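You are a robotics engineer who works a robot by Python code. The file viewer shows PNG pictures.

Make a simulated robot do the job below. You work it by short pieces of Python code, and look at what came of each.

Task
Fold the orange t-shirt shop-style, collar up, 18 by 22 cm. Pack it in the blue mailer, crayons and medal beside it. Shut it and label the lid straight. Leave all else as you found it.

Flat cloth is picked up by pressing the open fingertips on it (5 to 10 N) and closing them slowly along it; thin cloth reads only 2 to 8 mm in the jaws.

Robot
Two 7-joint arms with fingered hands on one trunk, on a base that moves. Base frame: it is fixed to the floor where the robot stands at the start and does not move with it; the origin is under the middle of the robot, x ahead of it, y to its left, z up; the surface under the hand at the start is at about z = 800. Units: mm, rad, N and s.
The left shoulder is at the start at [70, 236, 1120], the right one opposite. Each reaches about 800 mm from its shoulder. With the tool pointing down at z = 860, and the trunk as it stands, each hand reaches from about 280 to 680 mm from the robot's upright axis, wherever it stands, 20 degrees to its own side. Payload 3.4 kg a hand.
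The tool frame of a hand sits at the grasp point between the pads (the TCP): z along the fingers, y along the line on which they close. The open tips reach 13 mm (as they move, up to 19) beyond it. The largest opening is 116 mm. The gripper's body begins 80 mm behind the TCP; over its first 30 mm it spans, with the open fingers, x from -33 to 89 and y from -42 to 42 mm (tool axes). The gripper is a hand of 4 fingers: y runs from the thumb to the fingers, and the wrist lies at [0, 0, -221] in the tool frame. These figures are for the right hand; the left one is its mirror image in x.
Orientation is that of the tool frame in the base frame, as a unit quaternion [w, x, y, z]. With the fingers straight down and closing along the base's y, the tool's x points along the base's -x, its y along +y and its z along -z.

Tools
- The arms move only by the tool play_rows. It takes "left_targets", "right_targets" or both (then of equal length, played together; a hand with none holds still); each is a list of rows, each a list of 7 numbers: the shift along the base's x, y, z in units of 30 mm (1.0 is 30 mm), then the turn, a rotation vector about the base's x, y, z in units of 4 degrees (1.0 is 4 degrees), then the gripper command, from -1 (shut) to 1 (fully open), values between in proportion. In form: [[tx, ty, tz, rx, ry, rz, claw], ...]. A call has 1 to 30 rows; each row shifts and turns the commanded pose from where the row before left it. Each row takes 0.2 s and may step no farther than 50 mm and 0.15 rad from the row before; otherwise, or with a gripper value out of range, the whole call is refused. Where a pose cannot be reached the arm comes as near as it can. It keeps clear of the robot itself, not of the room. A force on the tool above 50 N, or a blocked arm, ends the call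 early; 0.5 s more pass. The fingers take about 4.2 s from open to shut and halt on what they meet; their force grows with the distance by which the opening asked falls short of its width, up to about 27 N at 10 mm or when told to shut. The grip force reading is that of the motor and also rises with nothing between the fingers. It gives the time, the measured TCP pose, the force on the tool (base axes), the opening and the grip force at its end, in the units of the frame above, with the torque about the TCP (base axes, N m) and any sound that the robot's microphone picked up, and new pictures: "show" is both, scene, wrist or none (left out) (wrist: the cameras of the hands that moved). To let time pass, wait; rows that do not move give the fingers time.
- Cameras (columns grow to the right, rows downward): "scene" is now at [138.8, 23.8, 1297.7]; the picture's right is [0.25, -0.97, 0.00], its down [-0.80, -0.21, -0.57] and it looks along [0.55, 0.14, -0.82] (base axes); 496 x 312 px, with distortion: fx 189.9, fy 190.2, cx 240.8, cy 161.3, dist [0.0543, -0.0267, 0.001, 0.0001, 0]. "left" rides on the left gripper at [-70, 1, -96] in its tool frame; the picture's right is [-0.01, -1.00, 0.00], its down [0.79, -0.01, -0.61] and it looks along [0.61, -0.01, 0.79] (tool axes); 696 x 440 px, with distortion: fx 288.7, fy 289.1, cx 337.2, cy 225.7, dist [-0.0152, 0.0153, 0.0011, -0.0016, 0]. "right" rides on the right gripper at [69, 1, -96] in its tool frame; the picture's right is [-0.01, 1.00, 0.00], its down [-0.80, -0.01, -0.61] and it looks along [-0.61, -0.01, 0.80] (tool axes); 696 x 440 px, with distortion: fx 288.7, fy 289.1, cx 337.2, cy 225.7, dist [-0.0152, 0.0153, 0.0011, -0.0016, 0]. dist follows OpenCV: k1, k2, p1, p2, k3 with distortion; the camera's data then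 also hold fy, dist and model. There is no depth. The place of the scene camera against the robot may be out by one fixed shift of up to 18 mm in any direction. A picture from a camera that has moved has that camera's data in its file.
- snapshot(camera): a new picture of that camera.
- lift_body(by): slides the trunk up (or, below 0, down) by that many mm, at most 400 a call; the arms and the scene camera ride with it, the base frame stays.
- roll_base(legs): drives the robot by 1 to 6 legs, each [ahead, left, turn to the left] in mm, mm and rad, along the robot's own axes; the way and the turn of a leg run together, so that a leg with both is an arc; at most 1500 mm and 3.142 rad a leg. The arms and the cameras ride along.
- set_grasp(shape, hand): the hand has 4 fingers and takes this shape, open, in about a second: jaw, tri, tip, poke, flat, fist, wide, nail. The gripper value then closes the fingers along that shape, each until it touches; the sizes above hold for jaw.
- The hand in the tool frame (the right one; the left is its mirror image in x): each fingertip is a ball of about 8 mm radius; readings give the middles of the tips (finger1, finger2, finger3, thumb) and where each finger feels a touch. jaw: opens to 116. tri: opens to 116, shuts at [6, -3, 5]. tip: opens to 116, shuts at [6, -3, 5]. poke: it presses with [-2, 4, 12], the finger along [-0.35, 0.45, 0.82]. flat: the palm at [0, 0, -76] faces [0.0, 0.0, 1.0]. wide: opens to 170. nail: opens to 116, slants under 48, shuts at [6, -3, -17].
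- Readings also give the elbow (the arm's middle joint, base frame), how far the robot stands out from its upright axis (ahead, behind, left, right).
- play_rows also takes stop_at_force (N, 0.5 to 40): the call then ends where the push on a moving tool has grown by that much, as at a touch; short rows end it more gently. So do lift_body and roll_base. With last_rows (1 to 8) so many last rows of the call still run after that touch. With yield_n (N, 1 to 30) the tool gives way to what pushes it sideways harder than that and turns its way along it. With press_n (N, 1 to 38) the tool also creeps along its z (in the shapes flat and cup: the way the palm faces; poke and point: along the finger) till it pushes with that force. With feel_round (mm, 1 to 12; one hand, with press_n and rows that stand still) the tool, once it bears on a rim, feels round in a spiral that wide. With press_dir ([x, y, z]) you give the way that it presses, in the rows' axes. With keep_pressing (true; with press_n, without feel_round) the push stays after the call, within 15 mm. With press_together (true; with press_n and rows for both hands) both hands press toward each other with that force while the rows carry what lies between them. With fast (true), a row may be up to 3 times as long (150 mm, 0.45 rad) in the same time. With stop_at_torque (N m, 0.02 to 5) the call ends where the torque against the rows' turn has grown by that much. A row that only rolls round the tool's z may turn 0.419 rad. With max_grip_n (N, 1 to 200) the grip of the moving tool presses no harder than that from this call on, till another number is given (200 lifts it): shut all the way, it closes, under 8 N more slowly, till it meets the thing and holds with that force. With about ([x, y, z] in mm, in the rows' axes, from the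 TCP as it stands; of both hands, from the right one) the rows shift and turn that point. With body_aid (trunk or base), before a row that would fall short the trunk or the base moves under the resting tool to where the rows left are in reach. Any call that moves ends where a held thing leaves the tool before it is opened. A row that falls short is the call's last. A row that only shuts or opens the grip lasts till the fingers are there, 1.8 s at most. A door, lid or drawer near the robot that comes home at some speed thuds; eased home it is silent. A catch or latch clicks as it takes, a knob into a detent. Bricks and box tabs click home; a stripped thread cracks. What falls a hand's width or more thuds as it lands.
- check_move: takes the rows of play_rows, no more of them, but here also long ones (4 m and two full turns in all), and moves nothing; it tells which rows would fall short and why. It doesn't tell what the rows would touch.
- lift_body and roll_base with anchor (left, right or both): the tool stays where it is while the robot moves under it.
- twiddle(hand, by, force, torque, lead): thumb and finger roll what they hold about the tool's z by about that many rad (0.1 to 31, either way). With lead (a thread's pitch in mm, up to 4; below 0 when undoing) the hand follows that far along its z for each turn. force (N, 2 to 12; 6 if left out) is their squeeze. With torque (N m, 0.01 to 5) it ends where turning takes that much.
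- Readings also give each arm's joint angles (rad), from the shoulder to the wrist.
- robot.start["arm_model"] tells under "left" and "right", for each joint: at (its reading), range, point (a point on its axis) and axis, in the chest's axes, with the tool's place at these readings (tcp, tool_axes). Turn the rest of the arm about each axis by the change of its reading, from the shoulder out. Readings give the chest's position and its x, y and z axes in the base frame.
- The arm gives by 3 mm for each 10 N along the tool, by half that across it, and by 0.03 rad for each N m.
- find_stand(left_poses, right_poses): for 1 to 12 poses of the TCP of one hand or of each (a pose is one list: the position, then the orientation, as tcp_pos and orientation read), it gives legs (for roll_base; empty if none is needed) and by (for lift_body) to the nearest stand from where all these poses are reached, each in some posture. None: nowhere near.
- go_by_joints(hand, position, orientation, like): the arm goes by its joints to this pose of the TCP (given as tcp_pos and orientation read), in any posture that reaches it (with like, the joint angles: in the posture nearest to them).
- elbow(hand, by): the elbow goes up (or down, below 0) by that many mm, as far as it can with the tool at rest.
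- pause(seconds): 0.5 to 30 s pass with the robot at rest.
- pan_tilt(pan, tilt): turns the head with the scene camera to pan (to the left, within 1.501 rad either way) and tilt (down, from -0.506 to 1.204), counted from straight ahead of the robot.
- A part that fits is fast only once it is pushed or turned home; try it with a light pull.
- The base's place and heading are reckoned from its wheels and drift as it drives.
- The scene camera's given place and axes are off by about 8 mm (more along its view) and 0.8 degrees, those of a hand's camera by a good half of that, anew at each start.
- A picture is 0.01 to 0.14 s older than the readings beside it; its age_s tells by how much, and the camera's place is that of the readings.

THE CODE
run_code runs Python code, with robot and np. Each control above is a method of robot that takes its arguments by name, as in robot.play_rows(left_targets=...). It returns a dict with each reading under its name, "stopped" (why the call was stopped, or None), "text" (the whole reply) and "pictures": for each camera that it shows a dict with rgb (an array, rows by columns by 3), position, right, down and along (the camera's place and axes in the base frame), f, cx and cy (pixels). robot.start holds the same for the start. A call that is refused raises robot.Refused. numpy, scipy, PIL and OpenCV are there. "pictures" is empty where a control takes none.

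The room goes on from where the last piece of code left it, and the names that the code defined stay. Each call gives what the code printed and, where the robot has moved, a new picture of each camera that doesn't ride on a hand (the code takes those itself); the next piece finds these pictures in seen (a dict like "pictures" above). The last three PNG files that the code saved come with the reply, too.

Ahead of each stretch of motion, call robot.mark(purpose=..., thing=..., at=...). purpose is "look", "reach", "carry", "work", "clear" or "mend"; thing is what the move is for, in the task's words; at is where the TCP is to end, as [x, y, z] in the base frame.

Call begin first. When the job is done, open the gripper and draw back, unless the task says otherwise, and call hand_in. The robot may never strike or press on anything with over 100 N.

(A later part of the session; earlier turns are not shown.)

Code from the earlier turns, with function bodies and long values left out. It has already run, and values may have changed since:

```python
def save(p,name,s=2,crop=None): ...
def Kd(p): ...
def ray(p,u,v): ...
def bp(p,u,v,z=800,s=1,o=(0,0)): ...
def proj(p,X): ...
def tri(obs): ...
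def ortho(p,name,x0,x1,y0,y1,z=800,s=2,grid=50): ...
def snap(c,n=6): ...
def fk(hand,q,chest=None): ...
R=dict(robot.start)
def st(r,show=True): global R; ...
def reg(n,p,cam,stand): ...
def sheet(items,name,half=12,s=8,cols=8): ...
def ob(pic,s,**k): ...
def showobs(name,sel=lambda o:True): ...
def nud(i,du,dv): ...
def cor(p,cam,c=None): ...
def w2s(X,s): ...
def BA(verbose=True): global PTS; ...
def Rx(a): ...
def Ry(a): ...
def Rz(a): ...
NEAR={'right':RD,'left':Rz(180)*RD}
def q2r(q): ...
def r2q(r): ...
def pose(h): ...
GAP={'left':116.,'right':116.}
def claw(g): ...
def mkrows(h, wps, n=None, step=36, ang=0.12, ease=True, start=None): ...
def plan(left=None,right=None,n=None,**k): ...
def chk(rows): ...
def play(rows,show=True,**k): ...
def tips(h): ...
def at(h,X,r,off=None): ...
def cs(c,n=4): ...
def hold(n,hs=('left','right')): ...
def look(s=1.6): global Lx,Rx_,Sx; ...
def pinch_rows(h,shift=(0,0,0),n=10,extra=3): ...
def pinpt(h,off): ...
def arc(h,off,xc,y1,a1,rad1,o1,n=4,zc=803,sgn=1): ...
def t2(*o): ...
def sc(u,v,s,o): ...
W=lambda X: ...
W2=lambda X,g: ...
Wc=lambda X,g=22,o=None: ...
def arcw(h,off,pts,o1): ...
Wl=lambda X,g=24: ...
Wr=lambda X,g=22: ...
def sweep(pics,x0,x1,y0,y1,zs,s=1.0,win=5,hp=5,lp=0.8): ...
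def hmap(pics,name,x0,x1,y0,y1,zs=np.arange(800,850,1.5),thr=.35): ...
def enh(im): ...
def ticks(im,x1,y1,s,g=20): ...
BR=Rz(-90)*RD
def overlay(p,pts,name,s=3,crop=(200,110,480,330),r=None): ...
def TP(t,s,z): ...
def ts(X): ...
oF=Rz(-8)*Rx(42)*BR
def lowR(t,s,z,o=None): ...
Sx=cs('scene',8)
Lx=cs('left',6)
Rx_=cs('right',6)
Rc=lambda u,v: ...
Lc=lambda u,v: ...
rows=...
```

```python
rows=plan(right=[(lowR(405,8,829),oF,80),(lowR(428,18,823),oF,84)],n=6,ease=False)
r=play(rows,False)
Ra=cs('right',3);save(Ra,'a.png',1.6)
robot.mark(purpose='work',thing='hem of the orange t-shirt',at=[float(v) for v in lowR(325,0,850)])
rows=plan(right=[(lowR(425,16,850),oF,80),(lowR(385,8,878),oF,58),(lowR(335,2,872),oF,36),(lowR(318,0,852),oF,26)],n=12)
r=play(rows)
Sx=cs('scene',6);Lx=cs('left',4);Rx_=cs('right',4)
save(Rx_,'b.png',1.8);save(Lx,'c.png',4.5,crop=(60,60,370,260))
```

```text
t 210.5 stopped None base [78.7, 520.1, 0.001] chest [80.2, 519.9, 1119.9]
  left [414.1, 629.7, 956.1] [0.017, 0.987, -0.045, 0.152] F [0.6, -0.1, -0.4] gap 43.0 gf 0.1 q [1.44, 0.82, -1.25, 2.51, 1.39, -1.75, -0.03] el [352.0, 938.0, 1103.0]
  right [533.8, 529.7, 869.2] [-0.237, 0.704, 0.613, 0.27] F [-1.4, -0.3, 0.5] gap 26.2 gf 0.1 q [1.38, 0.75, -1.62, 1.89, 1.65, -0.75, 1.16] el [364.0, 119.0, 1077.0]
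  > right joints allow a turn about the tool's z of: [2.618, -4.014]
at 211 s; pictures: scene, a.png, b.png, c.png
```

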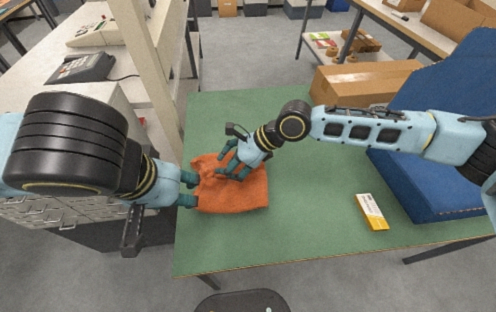

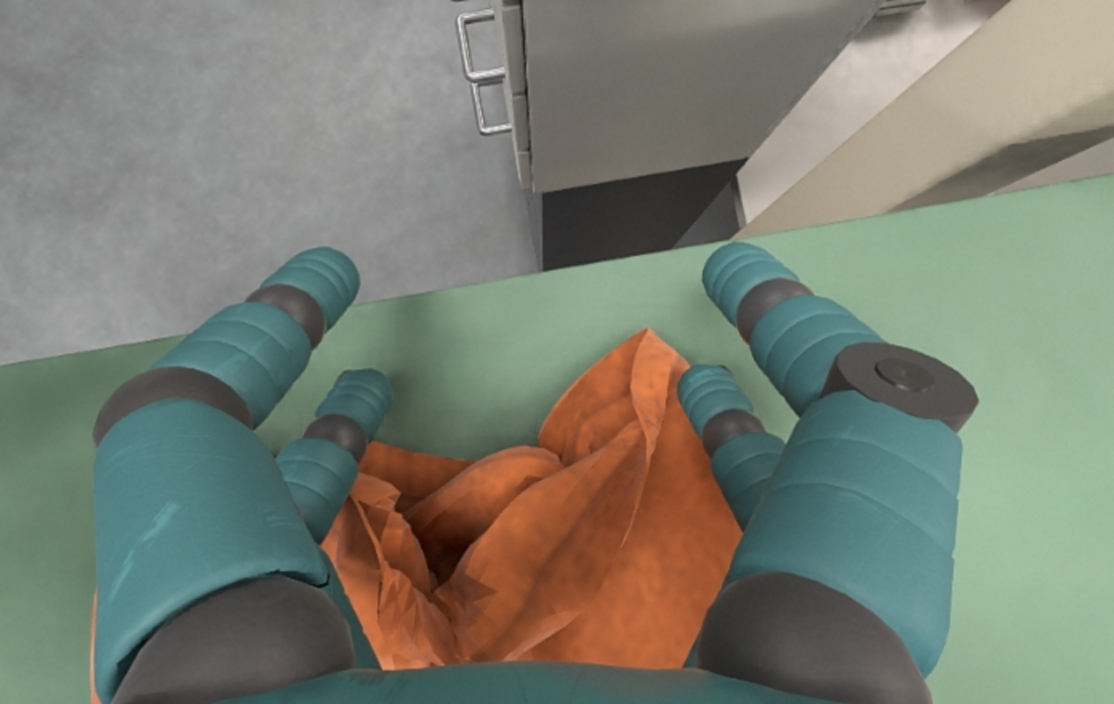

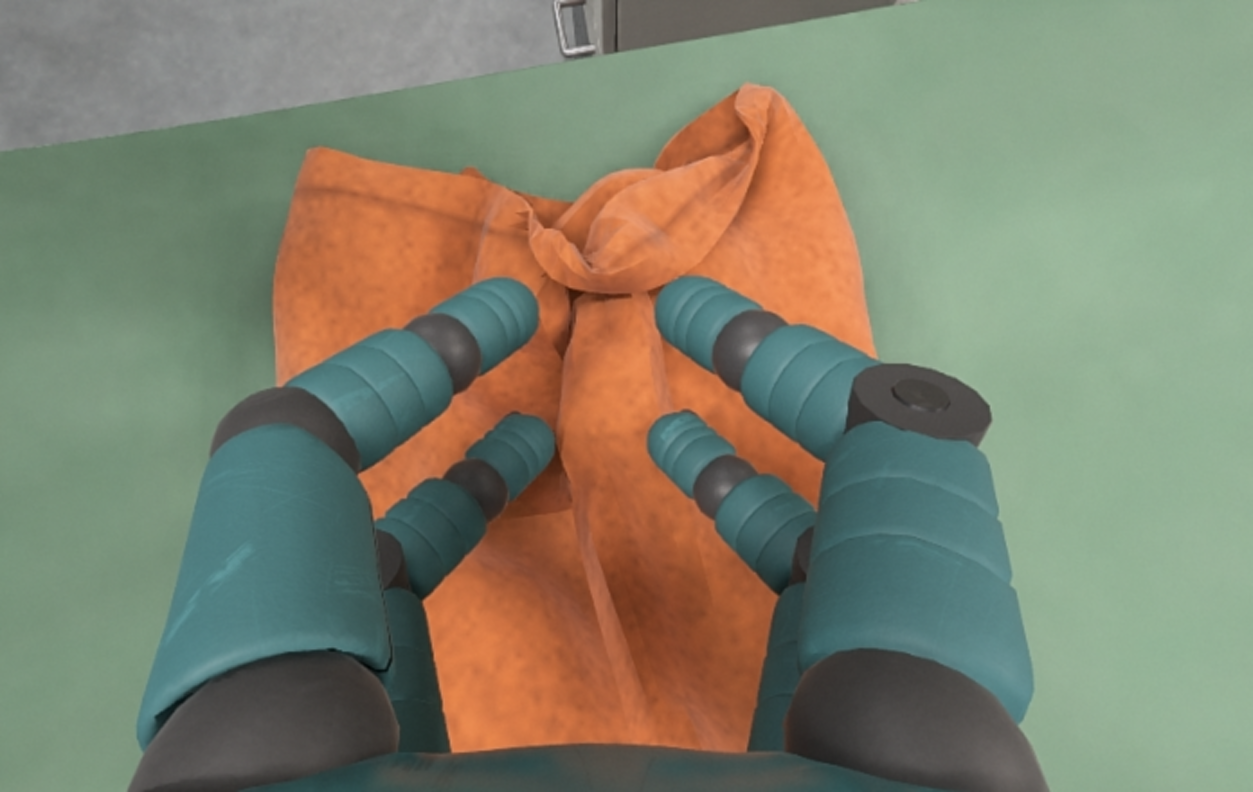

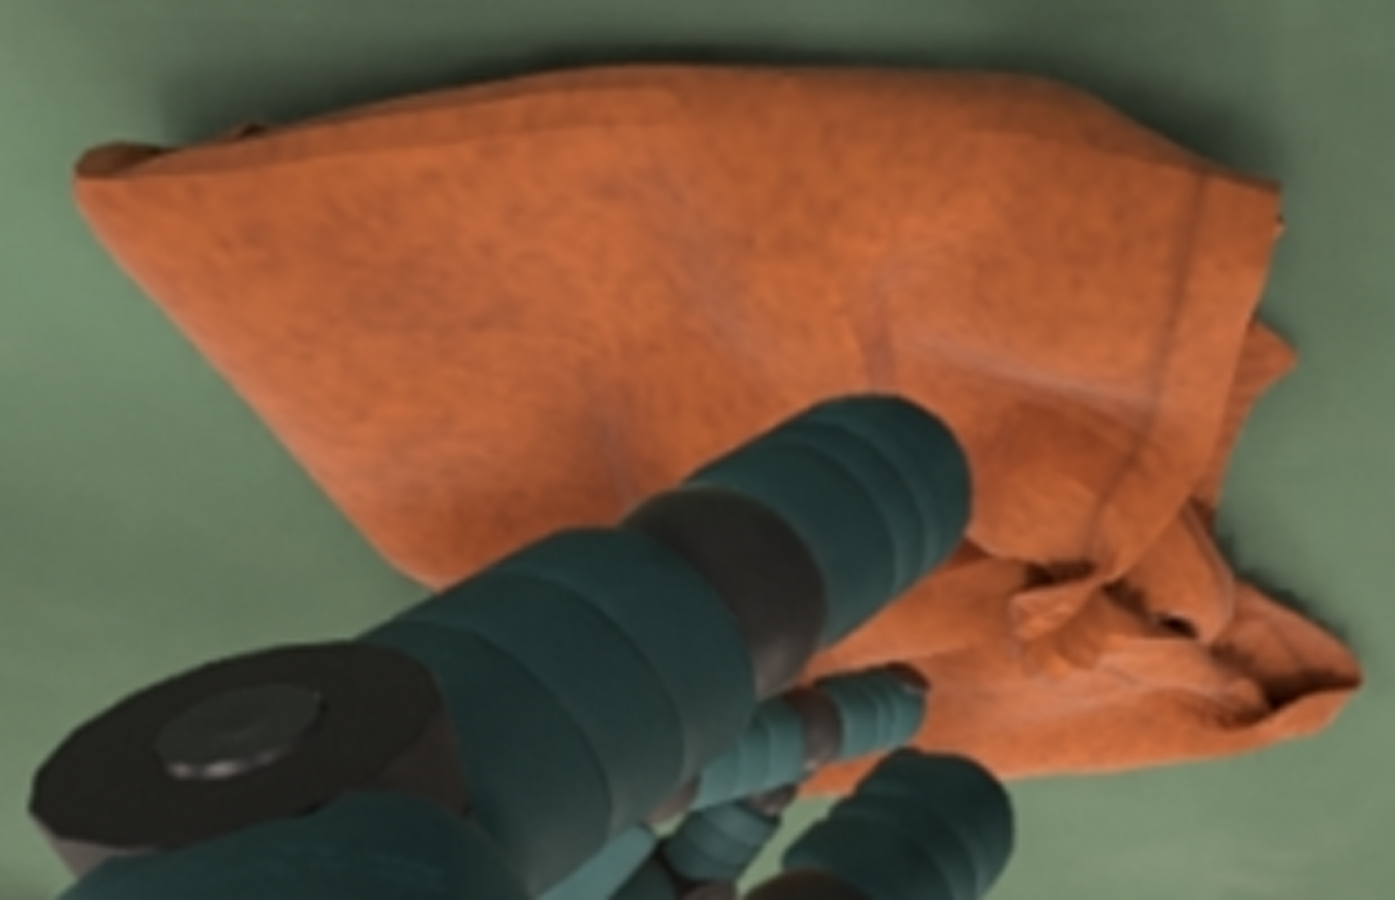

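```python
Rc=lambda u,v:(Rx_,u,v,1.8)
for nm,o in dict(nearcorner=[Rc(310,150),Lc(1280,187)],far=[Rc(755,85),Lc(1360,680)],hood=[Rc(595,275),Lc(1020,620)],h2=[Rc(535,215),Lc(1115,580)],neck=[Rc(470,168),Lc(1295,355)],in2=[Rc(657,165),Lc(1240,578)]).items():
    X,e=tri(o);print(nm,X,e,np.round(ts(X),1))
for z in (830,845,860):
    print(z,[np.round(ts(bp(Rx_,u,v,z=z,s=1.8))[:2]).tolist() for u,v in [(535,250),(570,290),(620,295),(690,270),(730,230),(755,180),(860,280),(275,300)]])
H,Q=hmap([Rx_,Sx,Lx],'a.png',400,660,390,660,zs=np.arange(800,875,1.5))
save(Sx,'b.png',11,crop=(180,135,280,220))
```

```text
nearcorner [448.3 631.7 821.3] [1.7, 1.7] [416.9 -98.6 821.3]
far [608.5 642.9 804. ] [1.2, 1.2] [450.3  58.4 804. ]
hood [536.8 567.7 839.4] [0.9, 0.9] [365.9  -2.1 839.4]
h2 [522.9 590.  839.9] [0.8, 0.8] [386.  -19.  839.9]
neck [497.9 630.1 801.6] [0.1, 0.1] [422.2 -49.3 801.6]
in2 [565.2 614.8 805.6] [3.1, 3.1] [416.4  19.5 805.6]
830 [[378.0, -21.0], [365.0, -10.0], [363.0, 6.0], [371.0, 28.0], [384.0, 41.0], [400.0, 50.0], [367.0, 81.0], [364.0, -102.0]]
845 [[372.0, -19.0], [361.0, -9.0], [359.0, 5.0], [366.0, 26.0], [377.0, 37.0], [392.0, 45.0], [362.0, 74.0], [359.0, -93.0]]
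860 [[366.0, -16.0], [356.0, -8.0], [354.0, 5.0], [360.0, 23.0], [371.0, 34.0], [384.0, 41.0], [357.0, 66.0], [355.0, -83.0]]
at 211 s; pictures: a.png, b.png
```

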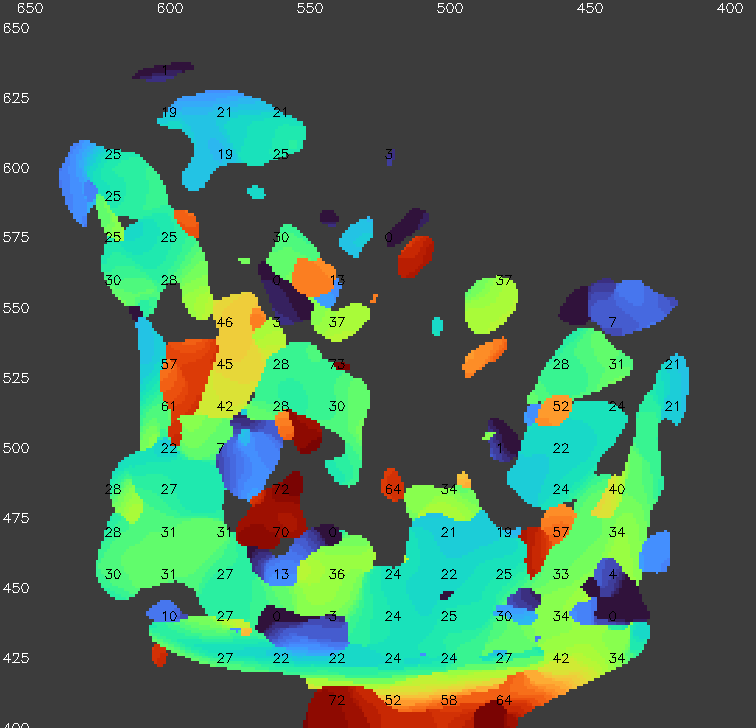

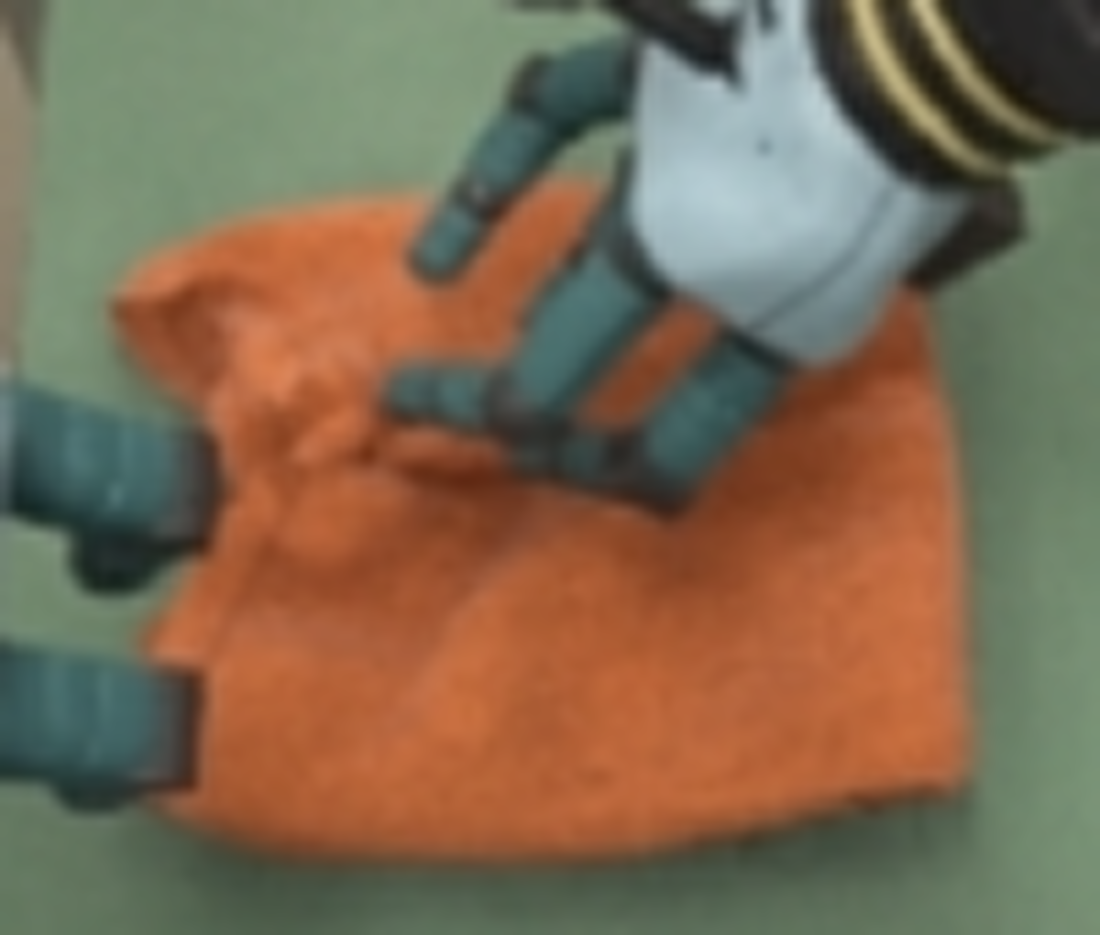

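```python
robot.mark(purpose='work',thing='hem of the orange t-shirt',at=[float(v) for v in lowR(445,26,816)])
rows=plan(right=[(lowR(335,9,841),oF,18),(lowR(352,11,835),oF,16),(lowR(378,14,831),oF,18),(lowR(408,20,823),oF,30),(lowR(442,27,816),oF,42)],n=14,ease=False)
r=play(rows)
Sx=cs('scene',6);Lx=cs('left',4);Rx_=cs('right',4)
save(Sx,'a.png',11,crop=(180,135,280,220));save(Rx_,'b.png',1.8);save(Lx,'c.png',4.5,crop=(60,60,380,280))
```

```text
t 214.0 stopped None base [78.7, 520.1, 0.001] chest [80.5, 520.5, 1120.8]
  left [414.1, 630.2, 956.0] [0.017, 0.987, -0.044, 0.152] F [0.9, -0.4, -0.9] gap 43.0 gf 0.1 q [1.44, 0.82, -1.25, 2.51, 1.38, -1.75, -0.03] el [352.0, 938.0, 1103.0]
  right [577.8, 650.3, 832.3] [-0.233, 0.705, 0.612, 0.271] F [-2.4, -1.5, 0.5] gap 41.4 gf 0.1 q [1.33, 0.27, -1.64, 1.41, 1.62, -0.7, 1.17] el [412.0, 239.0, 1054.0]
  > right joints allow a turn about the tool's z of: [1.92, -4.014]
at 214 s; pictures: scene, a.png, b.png, c.png
```

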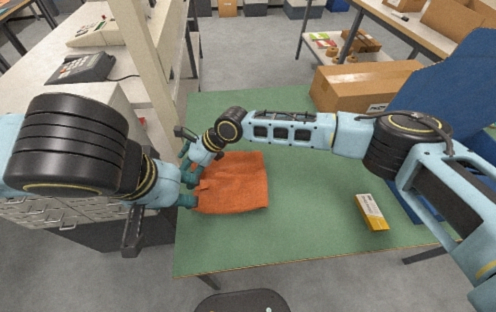

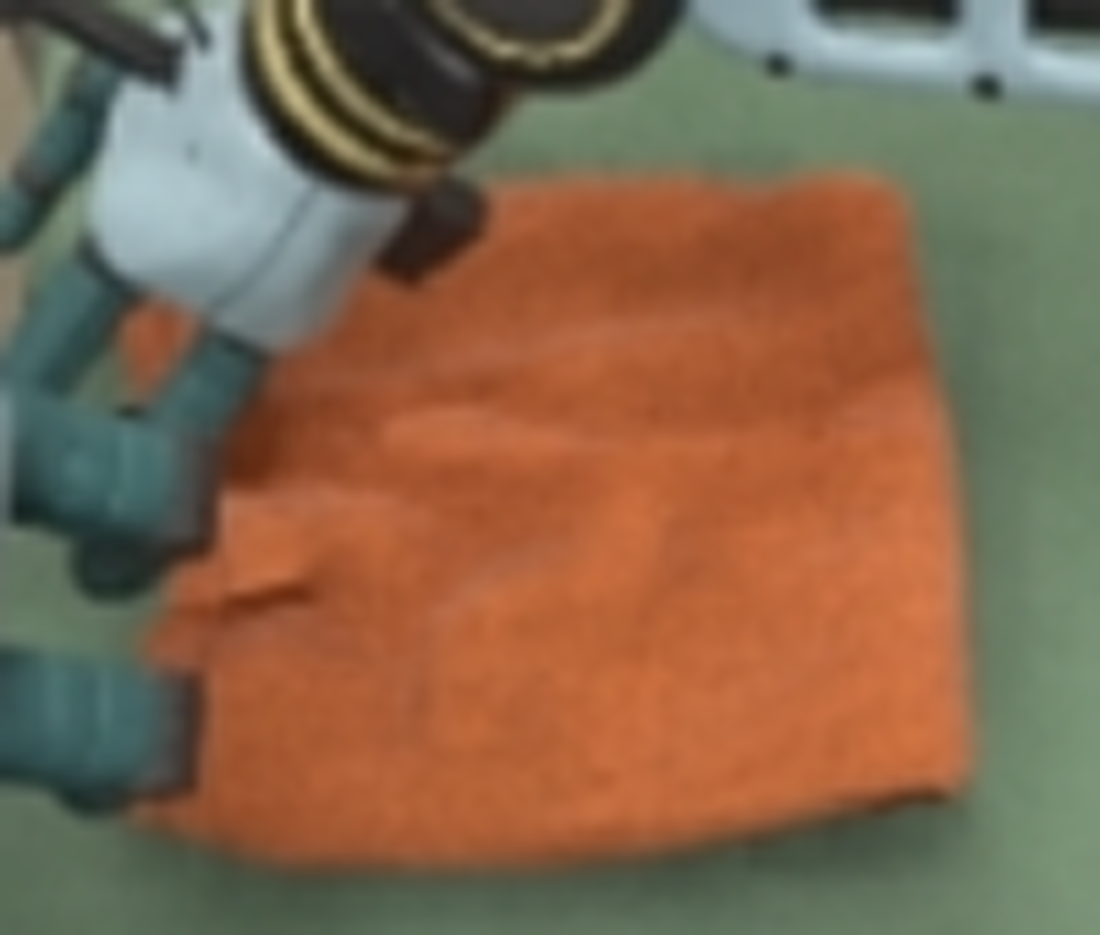

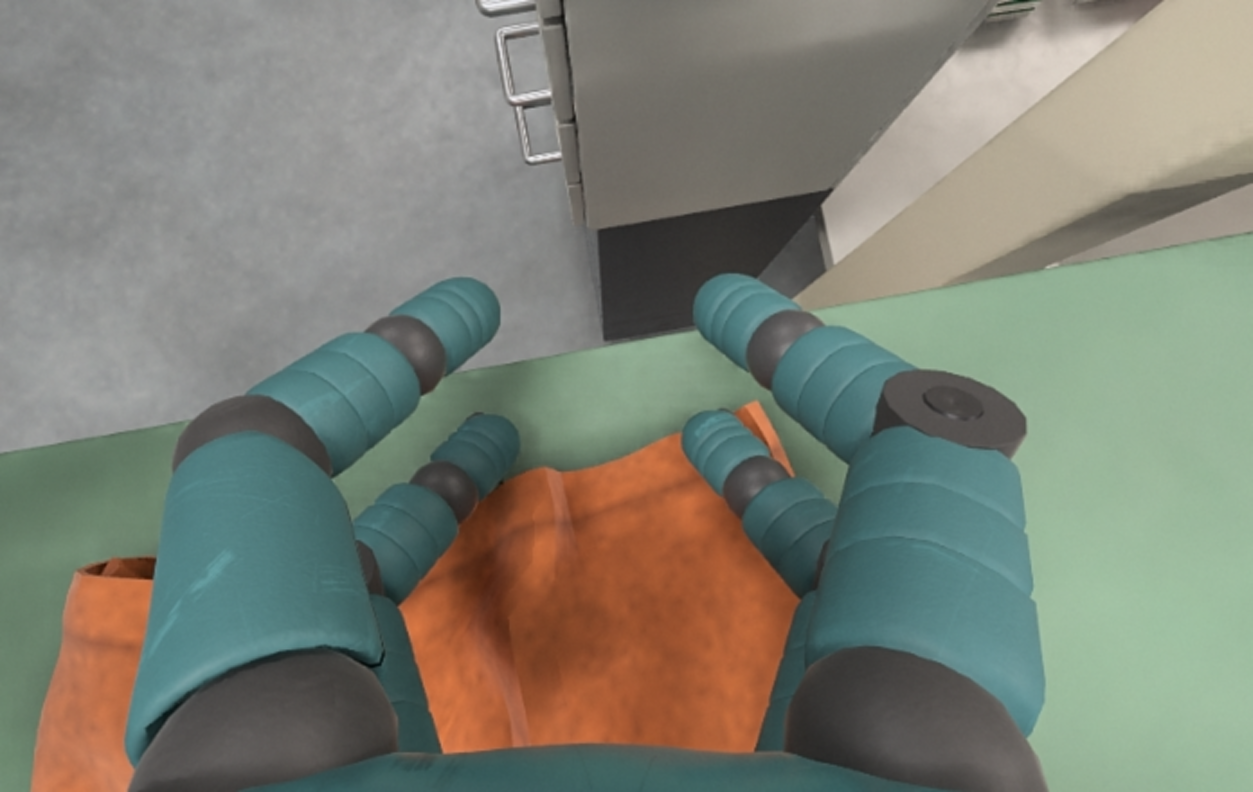

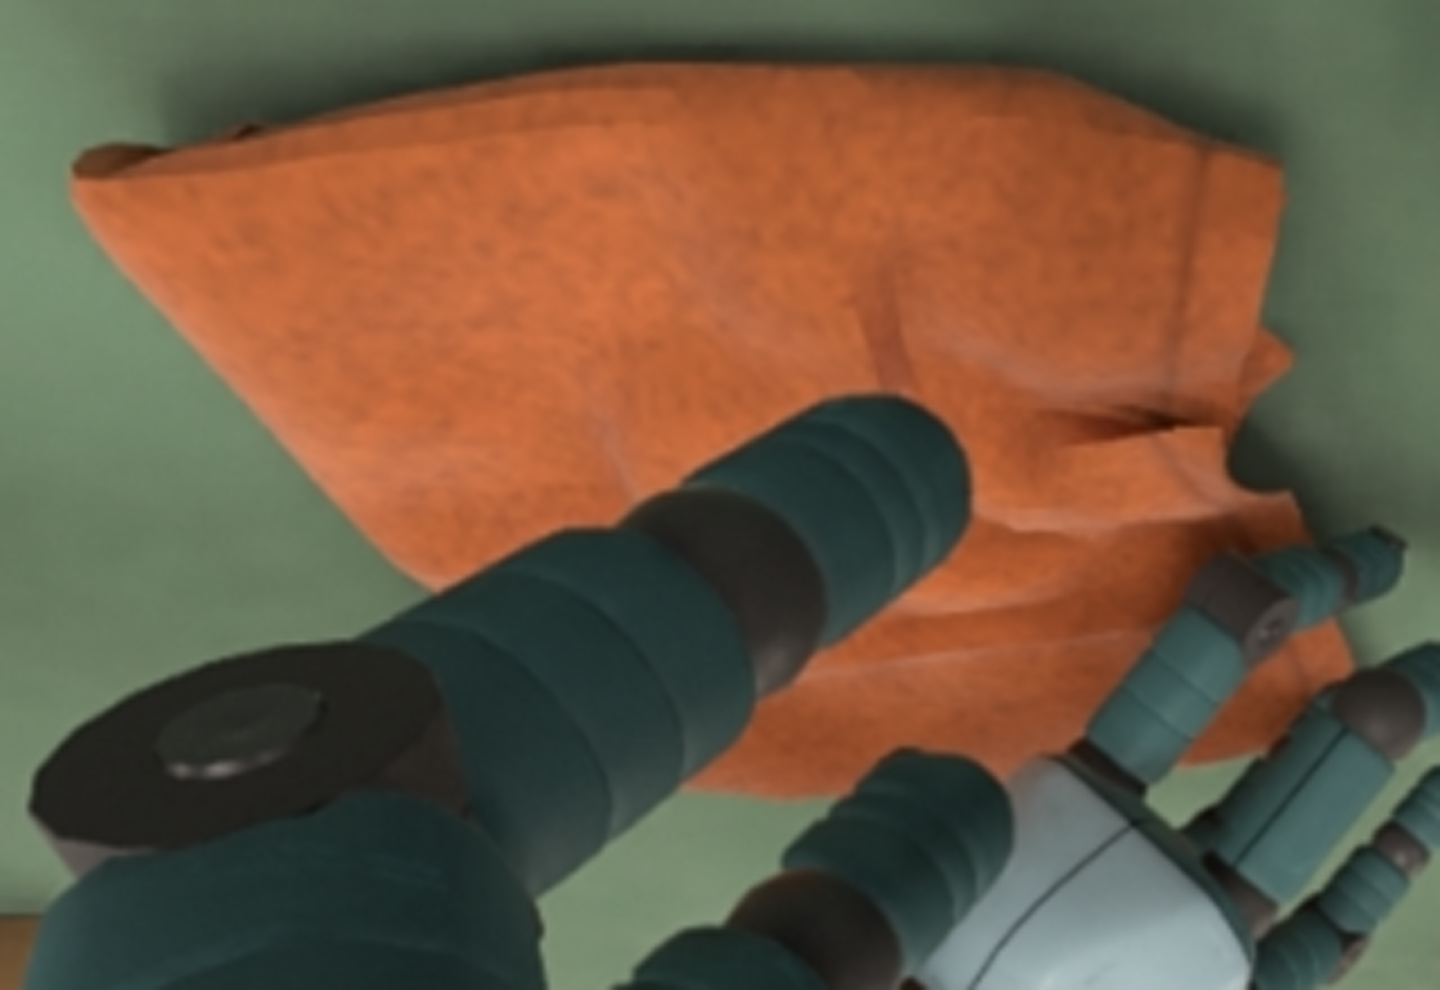

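```python
oC=Rz(-7)*Rx(15)*NEAR['left']
pL,rL=pose('left')
rr=mkrows('right',[(lowR(432,25,865),oF,44),(TP(300,0,935),Rz(10)*Rx(30)*BR,48),((455,290,965),Rz(60)*Rx(10)*BR,56),((445,160,965),NEAR['right'],64)],n=20)
ll=[[0,0,0,0,0,0,claw(44)]]*7+mkrows('left',[((470,540,945),Rz(-8)*Ry(-8)*NEAR['left'],38),(TP(218,0,895),oC,30)],n=13)
rows=dict(left_targets=ll,right_targets=rr)
r=chk(rows)
```

```text
check 20 rows: every row is in reach
left fingertips at the last pose, as now bent (base frame): [[496.0, 396.0, 882.0], [533.0, 391.0, 882.0], [540.0, 447.0, 897.0], [503.0, 453.0, 897.0]]
right fingertips at the last pose, as now bent (base frame): [[426.0, 188.0, 960.0], [464.0, 189.0, 960.0], [464.0, 131.0, 961.0], [426.0, 131.0, 960.0]]
at 214 s; pictures: scene
```

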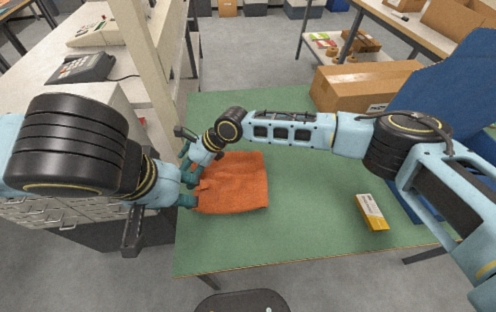

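```python
robot.mark(purpose='reach',thing='orange t-shirt',at=[float(v) for v in TP(218,0,895)])
r1={k:v[:9] for k,v in rows.items()};r2={k:v[9:] for k,v in rows.items()}
r=play(rows)
Sx=cs('scene',8);Lx=cs('left',6);Rx_=cs('right',4)
save(Sx,'a.png',3);save(Lx,'b.png',1.8)
ortho(Sx,'c.png',380,680,370,690,z=820,s=3.5,grid=25);
```

```text
t 219.4 stopped None base [78.7, 520.1, 0.001] chest [80.1, 517.5, 1121.0]
  left [517.4, 419.7, 894.2] [-0.131, 0.989, -0.061, 0.01] F [0.4, 1.2, 0.0] gap 30.6 gf 0.1 q [1.54, -0.3, -1.57, 1.01, 1.43, -1.8, -0.4] el [400.0, 650.0, 1112.0]
  right [444.7, 159.5, 964.7] [-0.003, -0.001, 1.0, 0.001] F [0.6, 0.1, 0.4] gap 62.8 gf 0.1 q [1.62, 1.55, -1.4, 2.15, 1.7, -1.76, -0.95] el [184.0, 12.0, 1128.0]
  > left joints allow a turn about the tool's z of: [2.443, -3.491]
  > right joints allow a turn about the tool's z of: [3.84, -1.92]
at 219 s; pictures: scene, a.png, b.png, c.png
```

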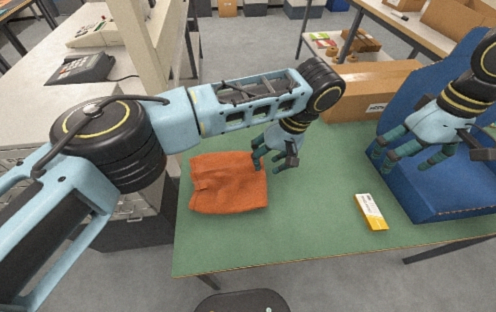

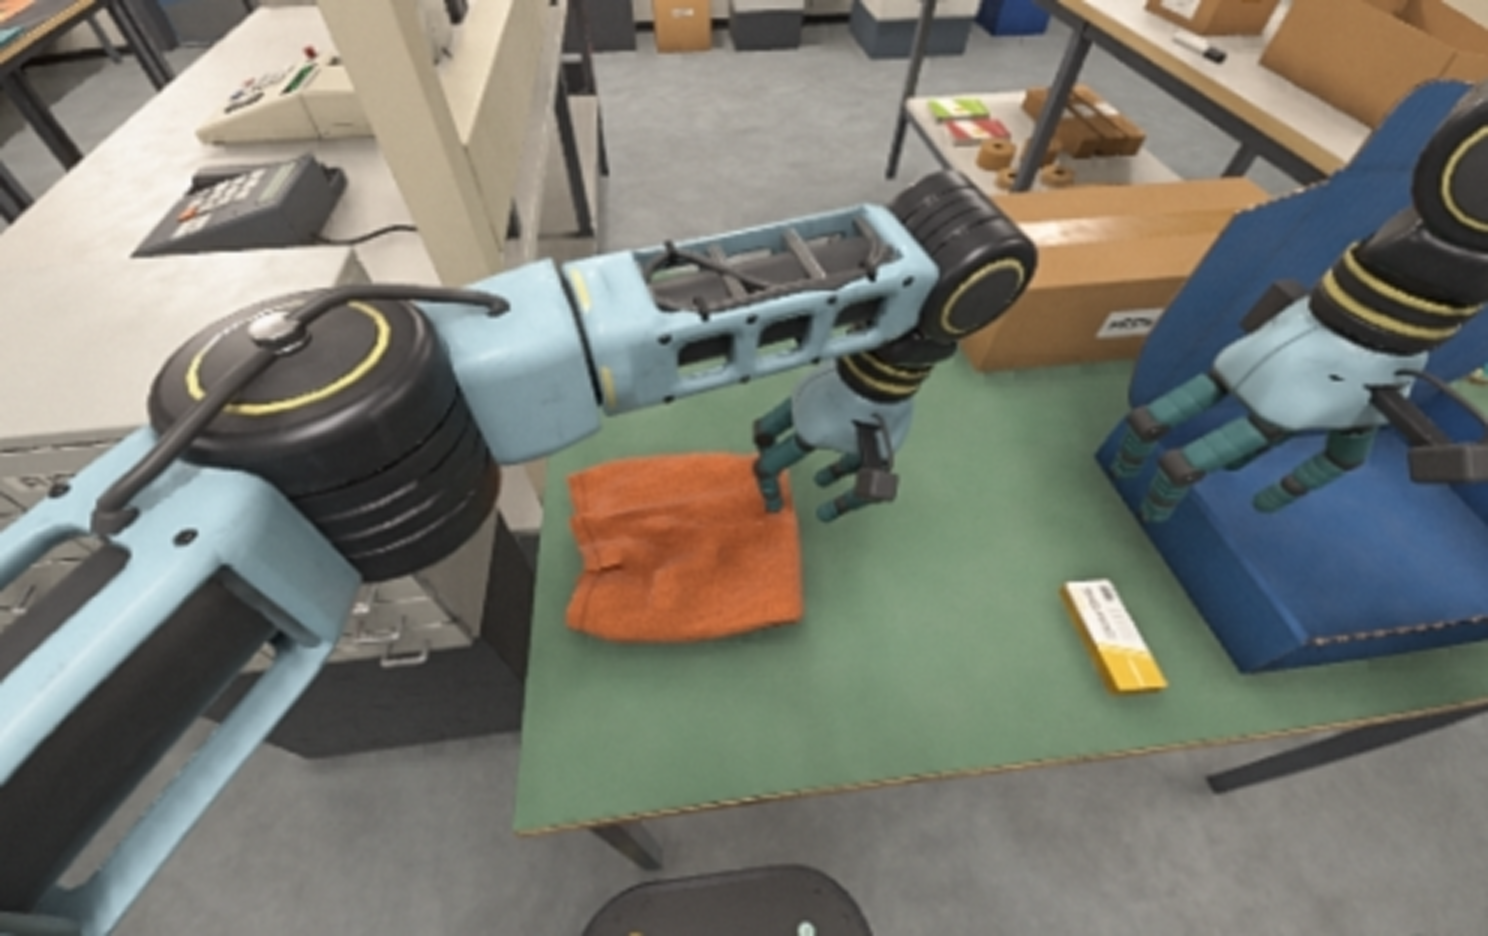

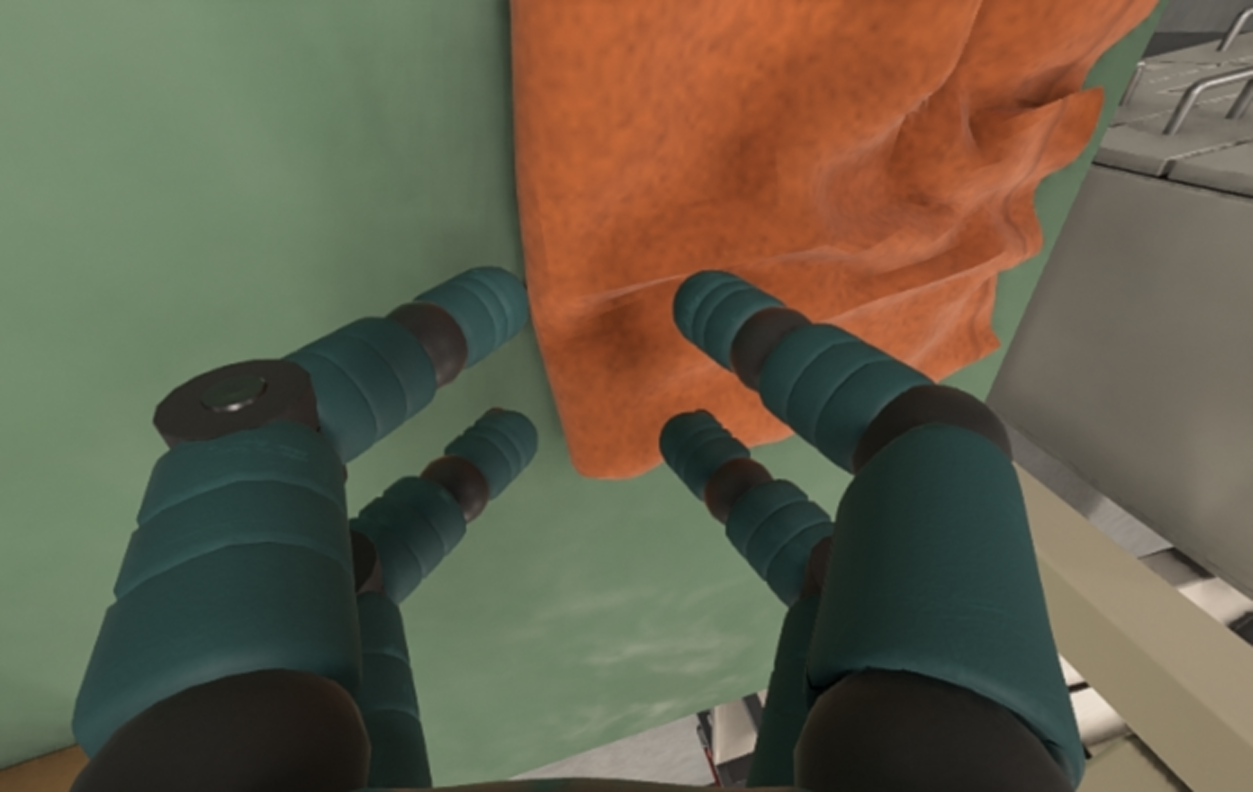

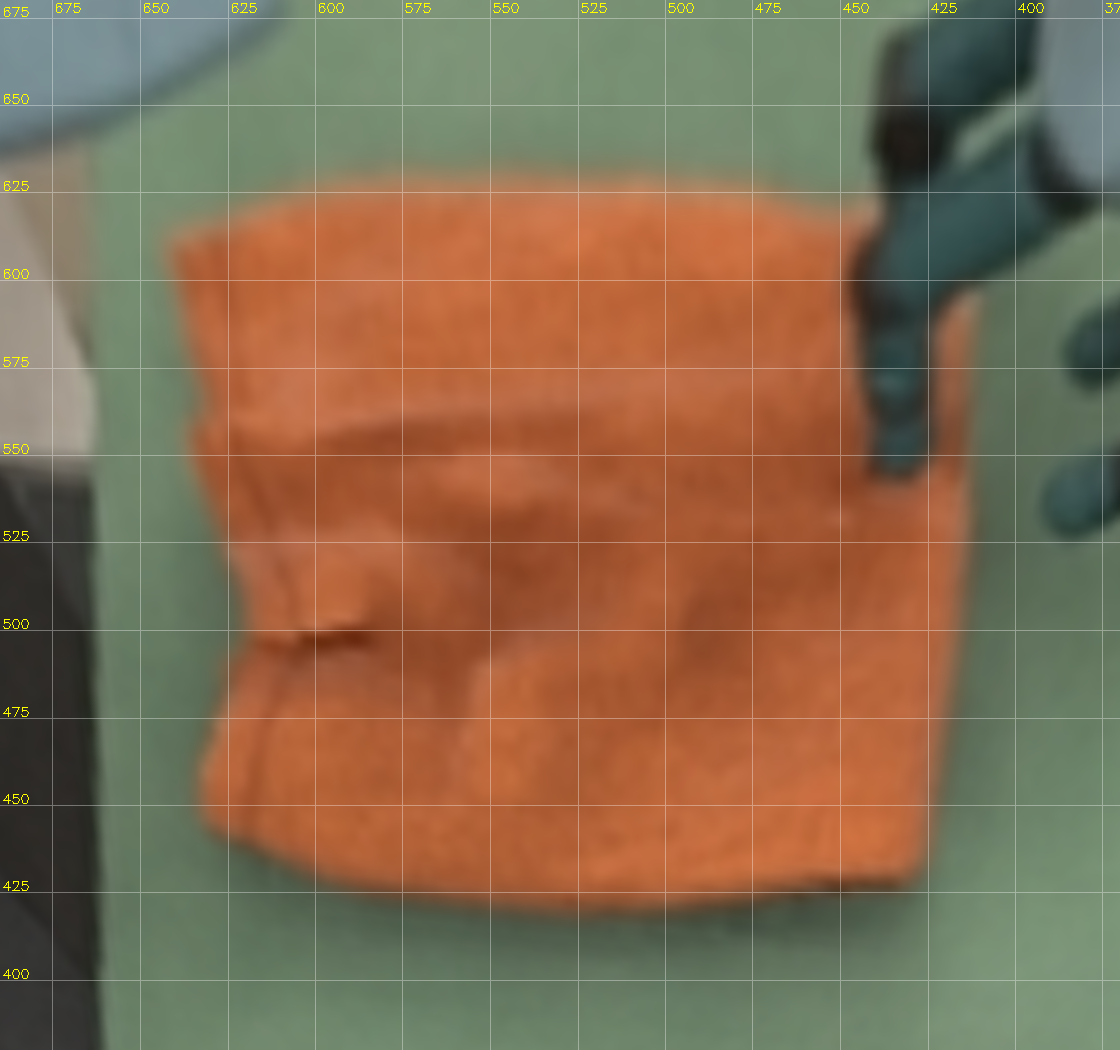

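```python
for z in (810,818):
    print(z,[np.round(ts(bp(Lx,u,v,z=z,s=1.8))[:2],1).tolist() for u,v in [(510,0),(513,100),(518,200),(527,290),(550,390),(575,465),(620,478)]])
H,Q=hmap([Lx,Sx],'a.png',400,660,390,660,zs=np.arange(800,850,1.5))
print([np.round(ts(x),1).tolist() for x in tips('left')])
for s_ in (-19,19):
    print(s_,[int(H[int(660-TP(t,s_,0)[0]),int(660-TP(t,s_,0)[1])]) for t in range(215,270,6)])
rows=plan(left=[(TP(225,0,821),oC,30)])
chk(rows);
```

```text
810 [[212.0, -70.2], [210.8, -47.2], [210.1, -18.8], [211.0, 12.8], [217.6, 58.3], [227.8, 103.7], [250.6, 117.8]]
818 [[211.0, -70.1], [210.0, -48.2], [209.2, -21.1], [210.0, 9.1], [216.3, 52.5], [226.1, 95.9], [247.9, 109.2]]
[[195.7, -19.4, 884.7], [196.2, 18.8, 884.7], [240.9, 17.4, 896.0], [239.8, -18.9, 896.3]]
-19 [824, 825, 825, 824, 824, 822, 824, 824, 821, 821]
19 [815, 818, 828, 825, 825, 828, 810, 806, 803, 807]
check 4 rows: every row is in reach
left fingertips at the last pose, as now bent (base frame): [[498.0, 409.0, 811.0], [536.0, 405.0, 811.0], [541.0, 449.0, 822.0], [505.0, 454.0, 822.0]]
at 219 s; pictures: scene, a.png
```

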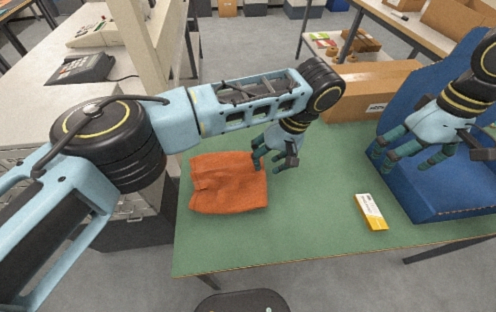

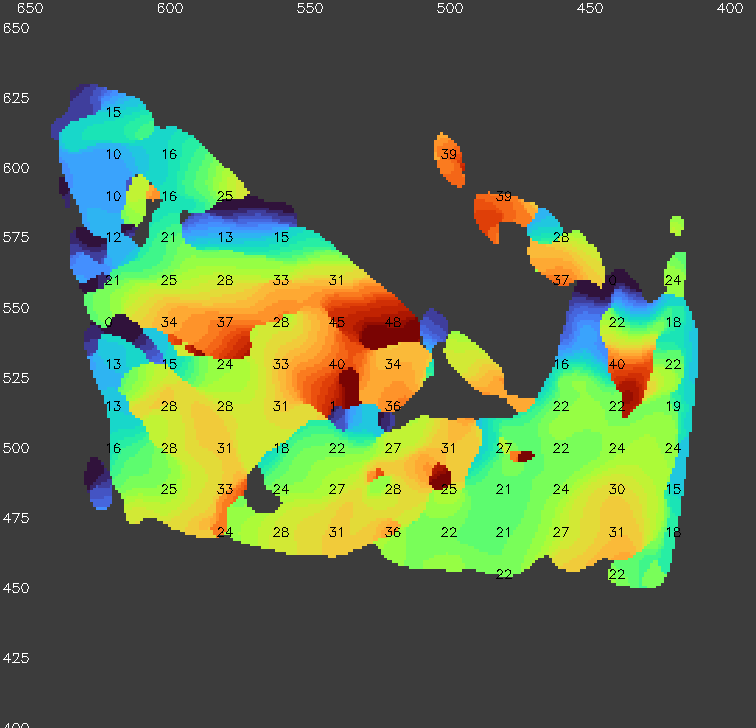

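```python
robot.mark(purpose='reach',thing='orange t-shirt',at=[float(v) for v in TP(224,0,820)])
rows=plan(left=[(TP(221,0,845),oC,32),(TP(224,0,820),oC,32)],n=7)
r=play(rows)
print([np.round(ts(x),1).tolist() for x in tips('left')])
La=cs('left',2);save(La,'a.png',1.6)
r=play(dict(left_targets=pinch_rows('left',shift=a3*2+np.array([0,0,1.]) if 'a3' in globals() else (0.3,2,1),n=8,extra=3)))
Lx=cs('left',2);save(Lx,'b.png',1.6);Sx=cs('scene',6);save(Sx,'c.png',9,crop=(180,125,310,220))
```

```text
t 221.2 stopped None base [78.7, 520.1, 0.001] chest [80.0, 517.5, 1121.1]
  left [519.4, 427.2, 819.9] [-0.133, 0.989, -0.061, 0.008] F [0.2, 1.5, 1.6] gap 32.2 gf 0.0 q [1.42, -0.29, -1.68, 0.98, 1.38, -1.67, -0.41] el [397.0, 651.0, 1079.0]
  right [444.7, 159.6, 964.7] [-0.003, -0.001, 1.0, 0.001] F [0.3, 0.0, 0.5] gap 62.8 gf 0.1 q [1.62, 1.55, -1.4, 2.15, 1.7, -1.76, -0.95] el [184.0, 12.0, 1128.0]
  > left joints allow a turn about the tool's z of: [2.443, -3.491]
[[203.5, -18.5, 810.4], [203.0, 20.2, 809.8], [248.7, 17.8, 821.7], [248.5, -17.1, 821.1]]
t 224.5 stopped None base [78.7, 520.1, 0.001] chest [80.0, 517.6, 1121.1]
  left [518.9, 428.4, 820.9] [-0.132, 0.989, -0.061, 0.009] F [-0.5, 1.3, 0.9] gap 11.3 gf 27.1 q [1.42, -0.28, -1.68, 0.99, 1.38, -1.68, -0.4] el [398.0, 653.0, 1079.0]
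  right [444.7, 159.7, 964.7] [-0.003, -0.001, 1.0, 0.001] F [0.5, 0.0, 0.6] gap 62.8 gf 0.1 q [1.62, 1.55, -1.4, 2.15, 1.7, -1.76, -0.95] el [184.0, 12.0, 1128.0]
  > left joints allow a turn about the tool's z of: [2.443, -3.491]
at 225 s; pictures: scene, a.png, b.png, c.png
```

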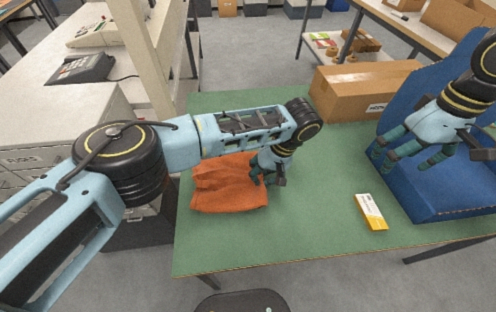

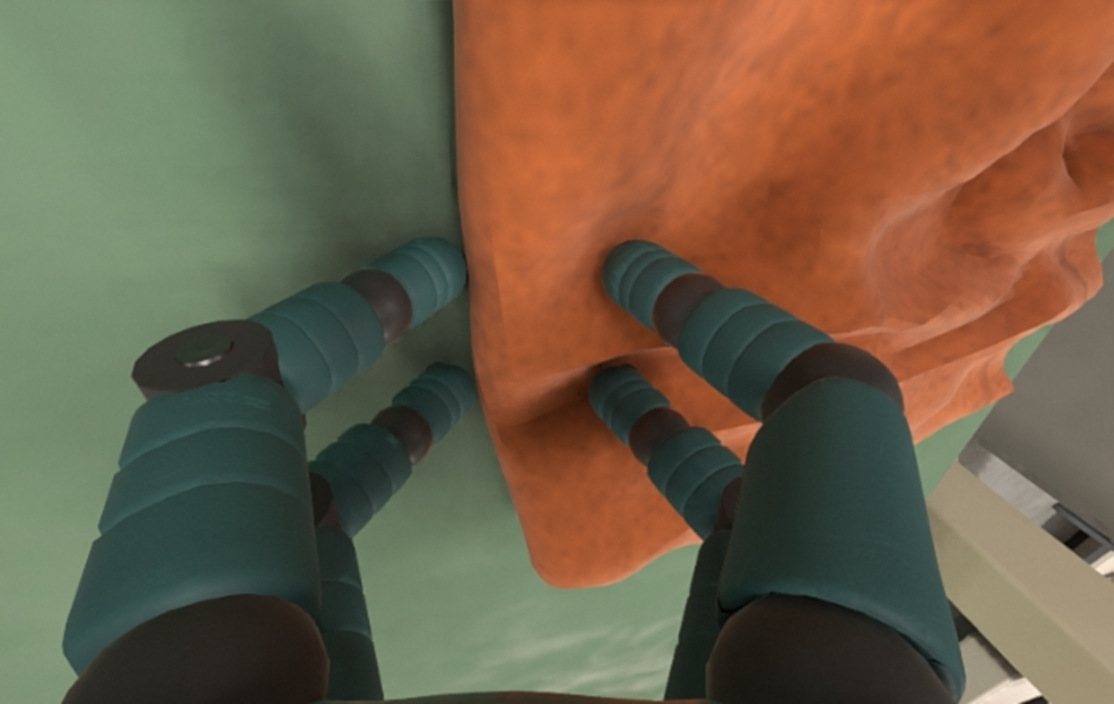

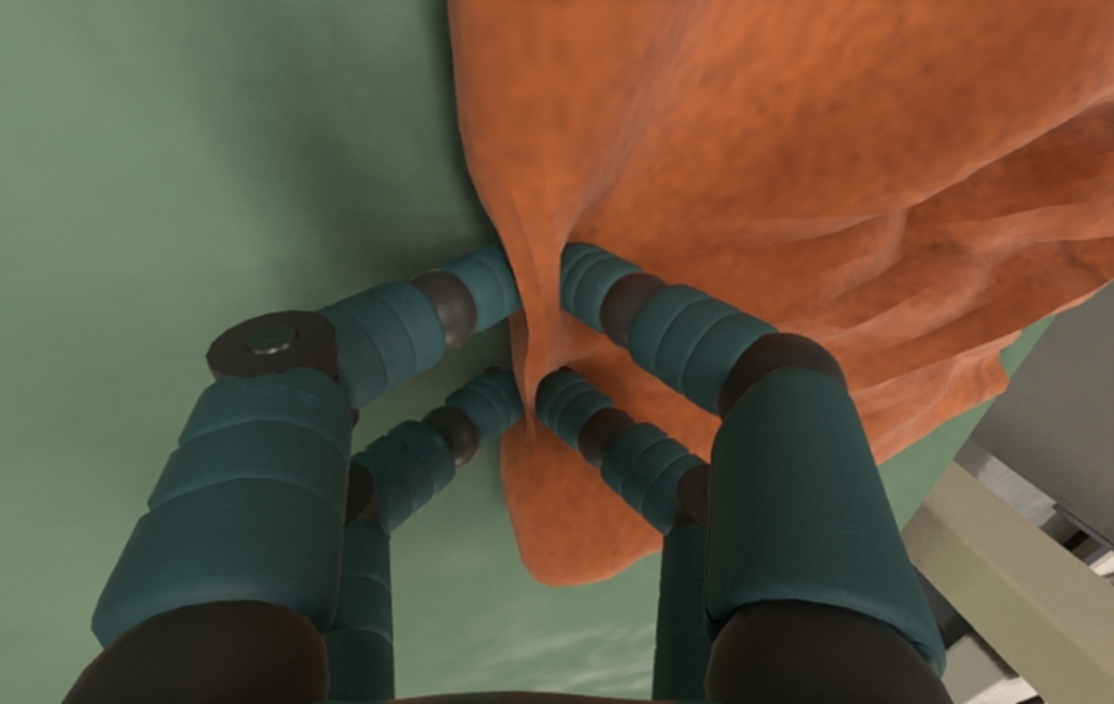

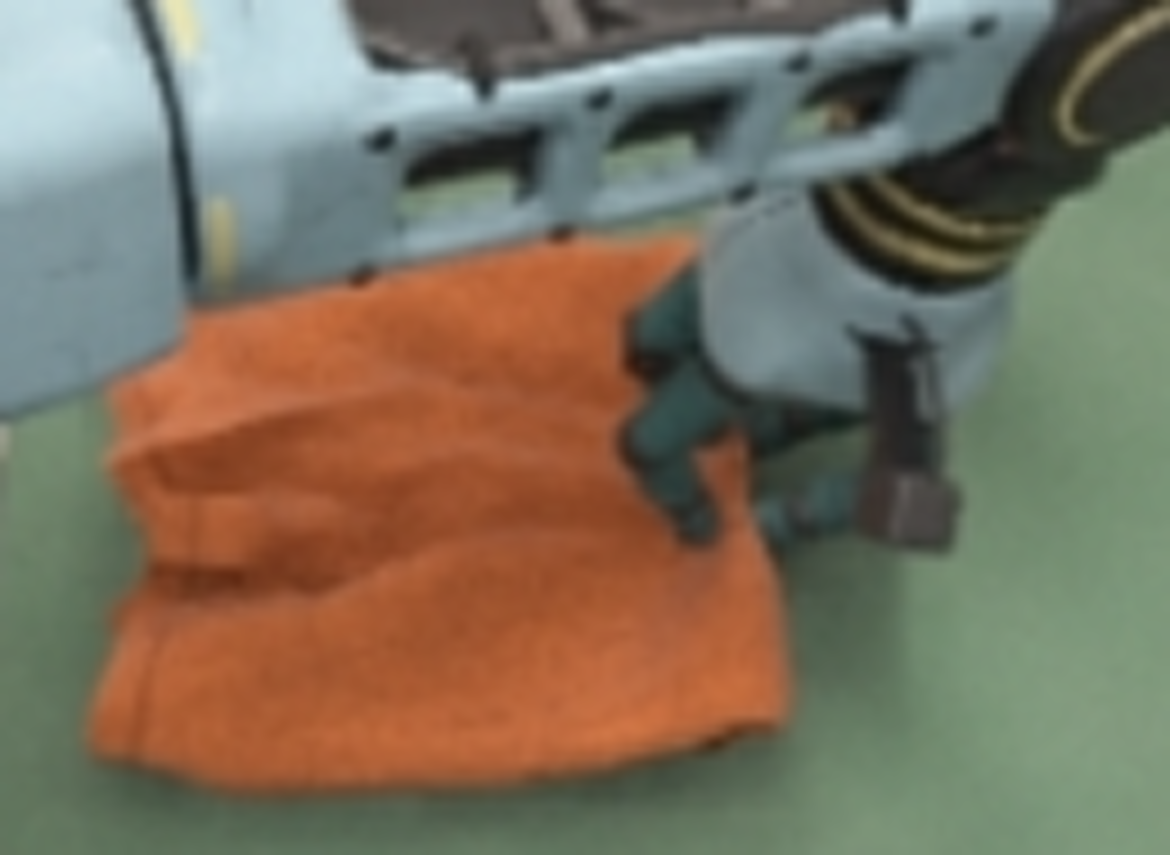

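```python
robot.mark(purpose='carry',thing='orange t-shirt',at=[477.,-35.,840.])
oH=Rz(-5)*NEAR['left']
rows=plan(left=[(TP(228,0,850),Rz(-7)*Rx(12)*NEAR['left'],0),(TP(262,0,930),oH,0)],n=9)
r=play(rows)
Lx=cs('left',2);save(Lx,'a.png',1.6);Sx=cs('scene',6);save(Sx,'b.png',9,crop=(170,105,310,220));Rx_=cs('right',2);save(Rx_,'c.png',1.6)
```

```text
t 227.6 stopped None base [78.7, 520.1, 0.001] chest [80.1, 518.0, 1120.3]
  left [525.0, 464.5, 930.2] [0.002, 0.999, -0.044, 0.0] F [0.4, -0.2, -1.4] gap 11.5 gf 27.2 q [1.54, 0.08, -1.43, 1.42, 1.52, -1.7, -0.34] el [421.0, 752.0, 1115.0]
  right [444.7, 159.6, 964.7] [-0.003, -0.001, 1.0, 0.002] F [0.6, -0.2, 0.5] gap 62.8 gf 0.1 q [1.62, 1.55, -1.39, 2.15, 1.7, -1.76, -0.95] el [184.0, 11.0, 1127.0]
  > left joints allow a turn about the tool's z of: [2.618, -3.316]
at 228 s; pictures: scene, a.png, b.png, c.png
```

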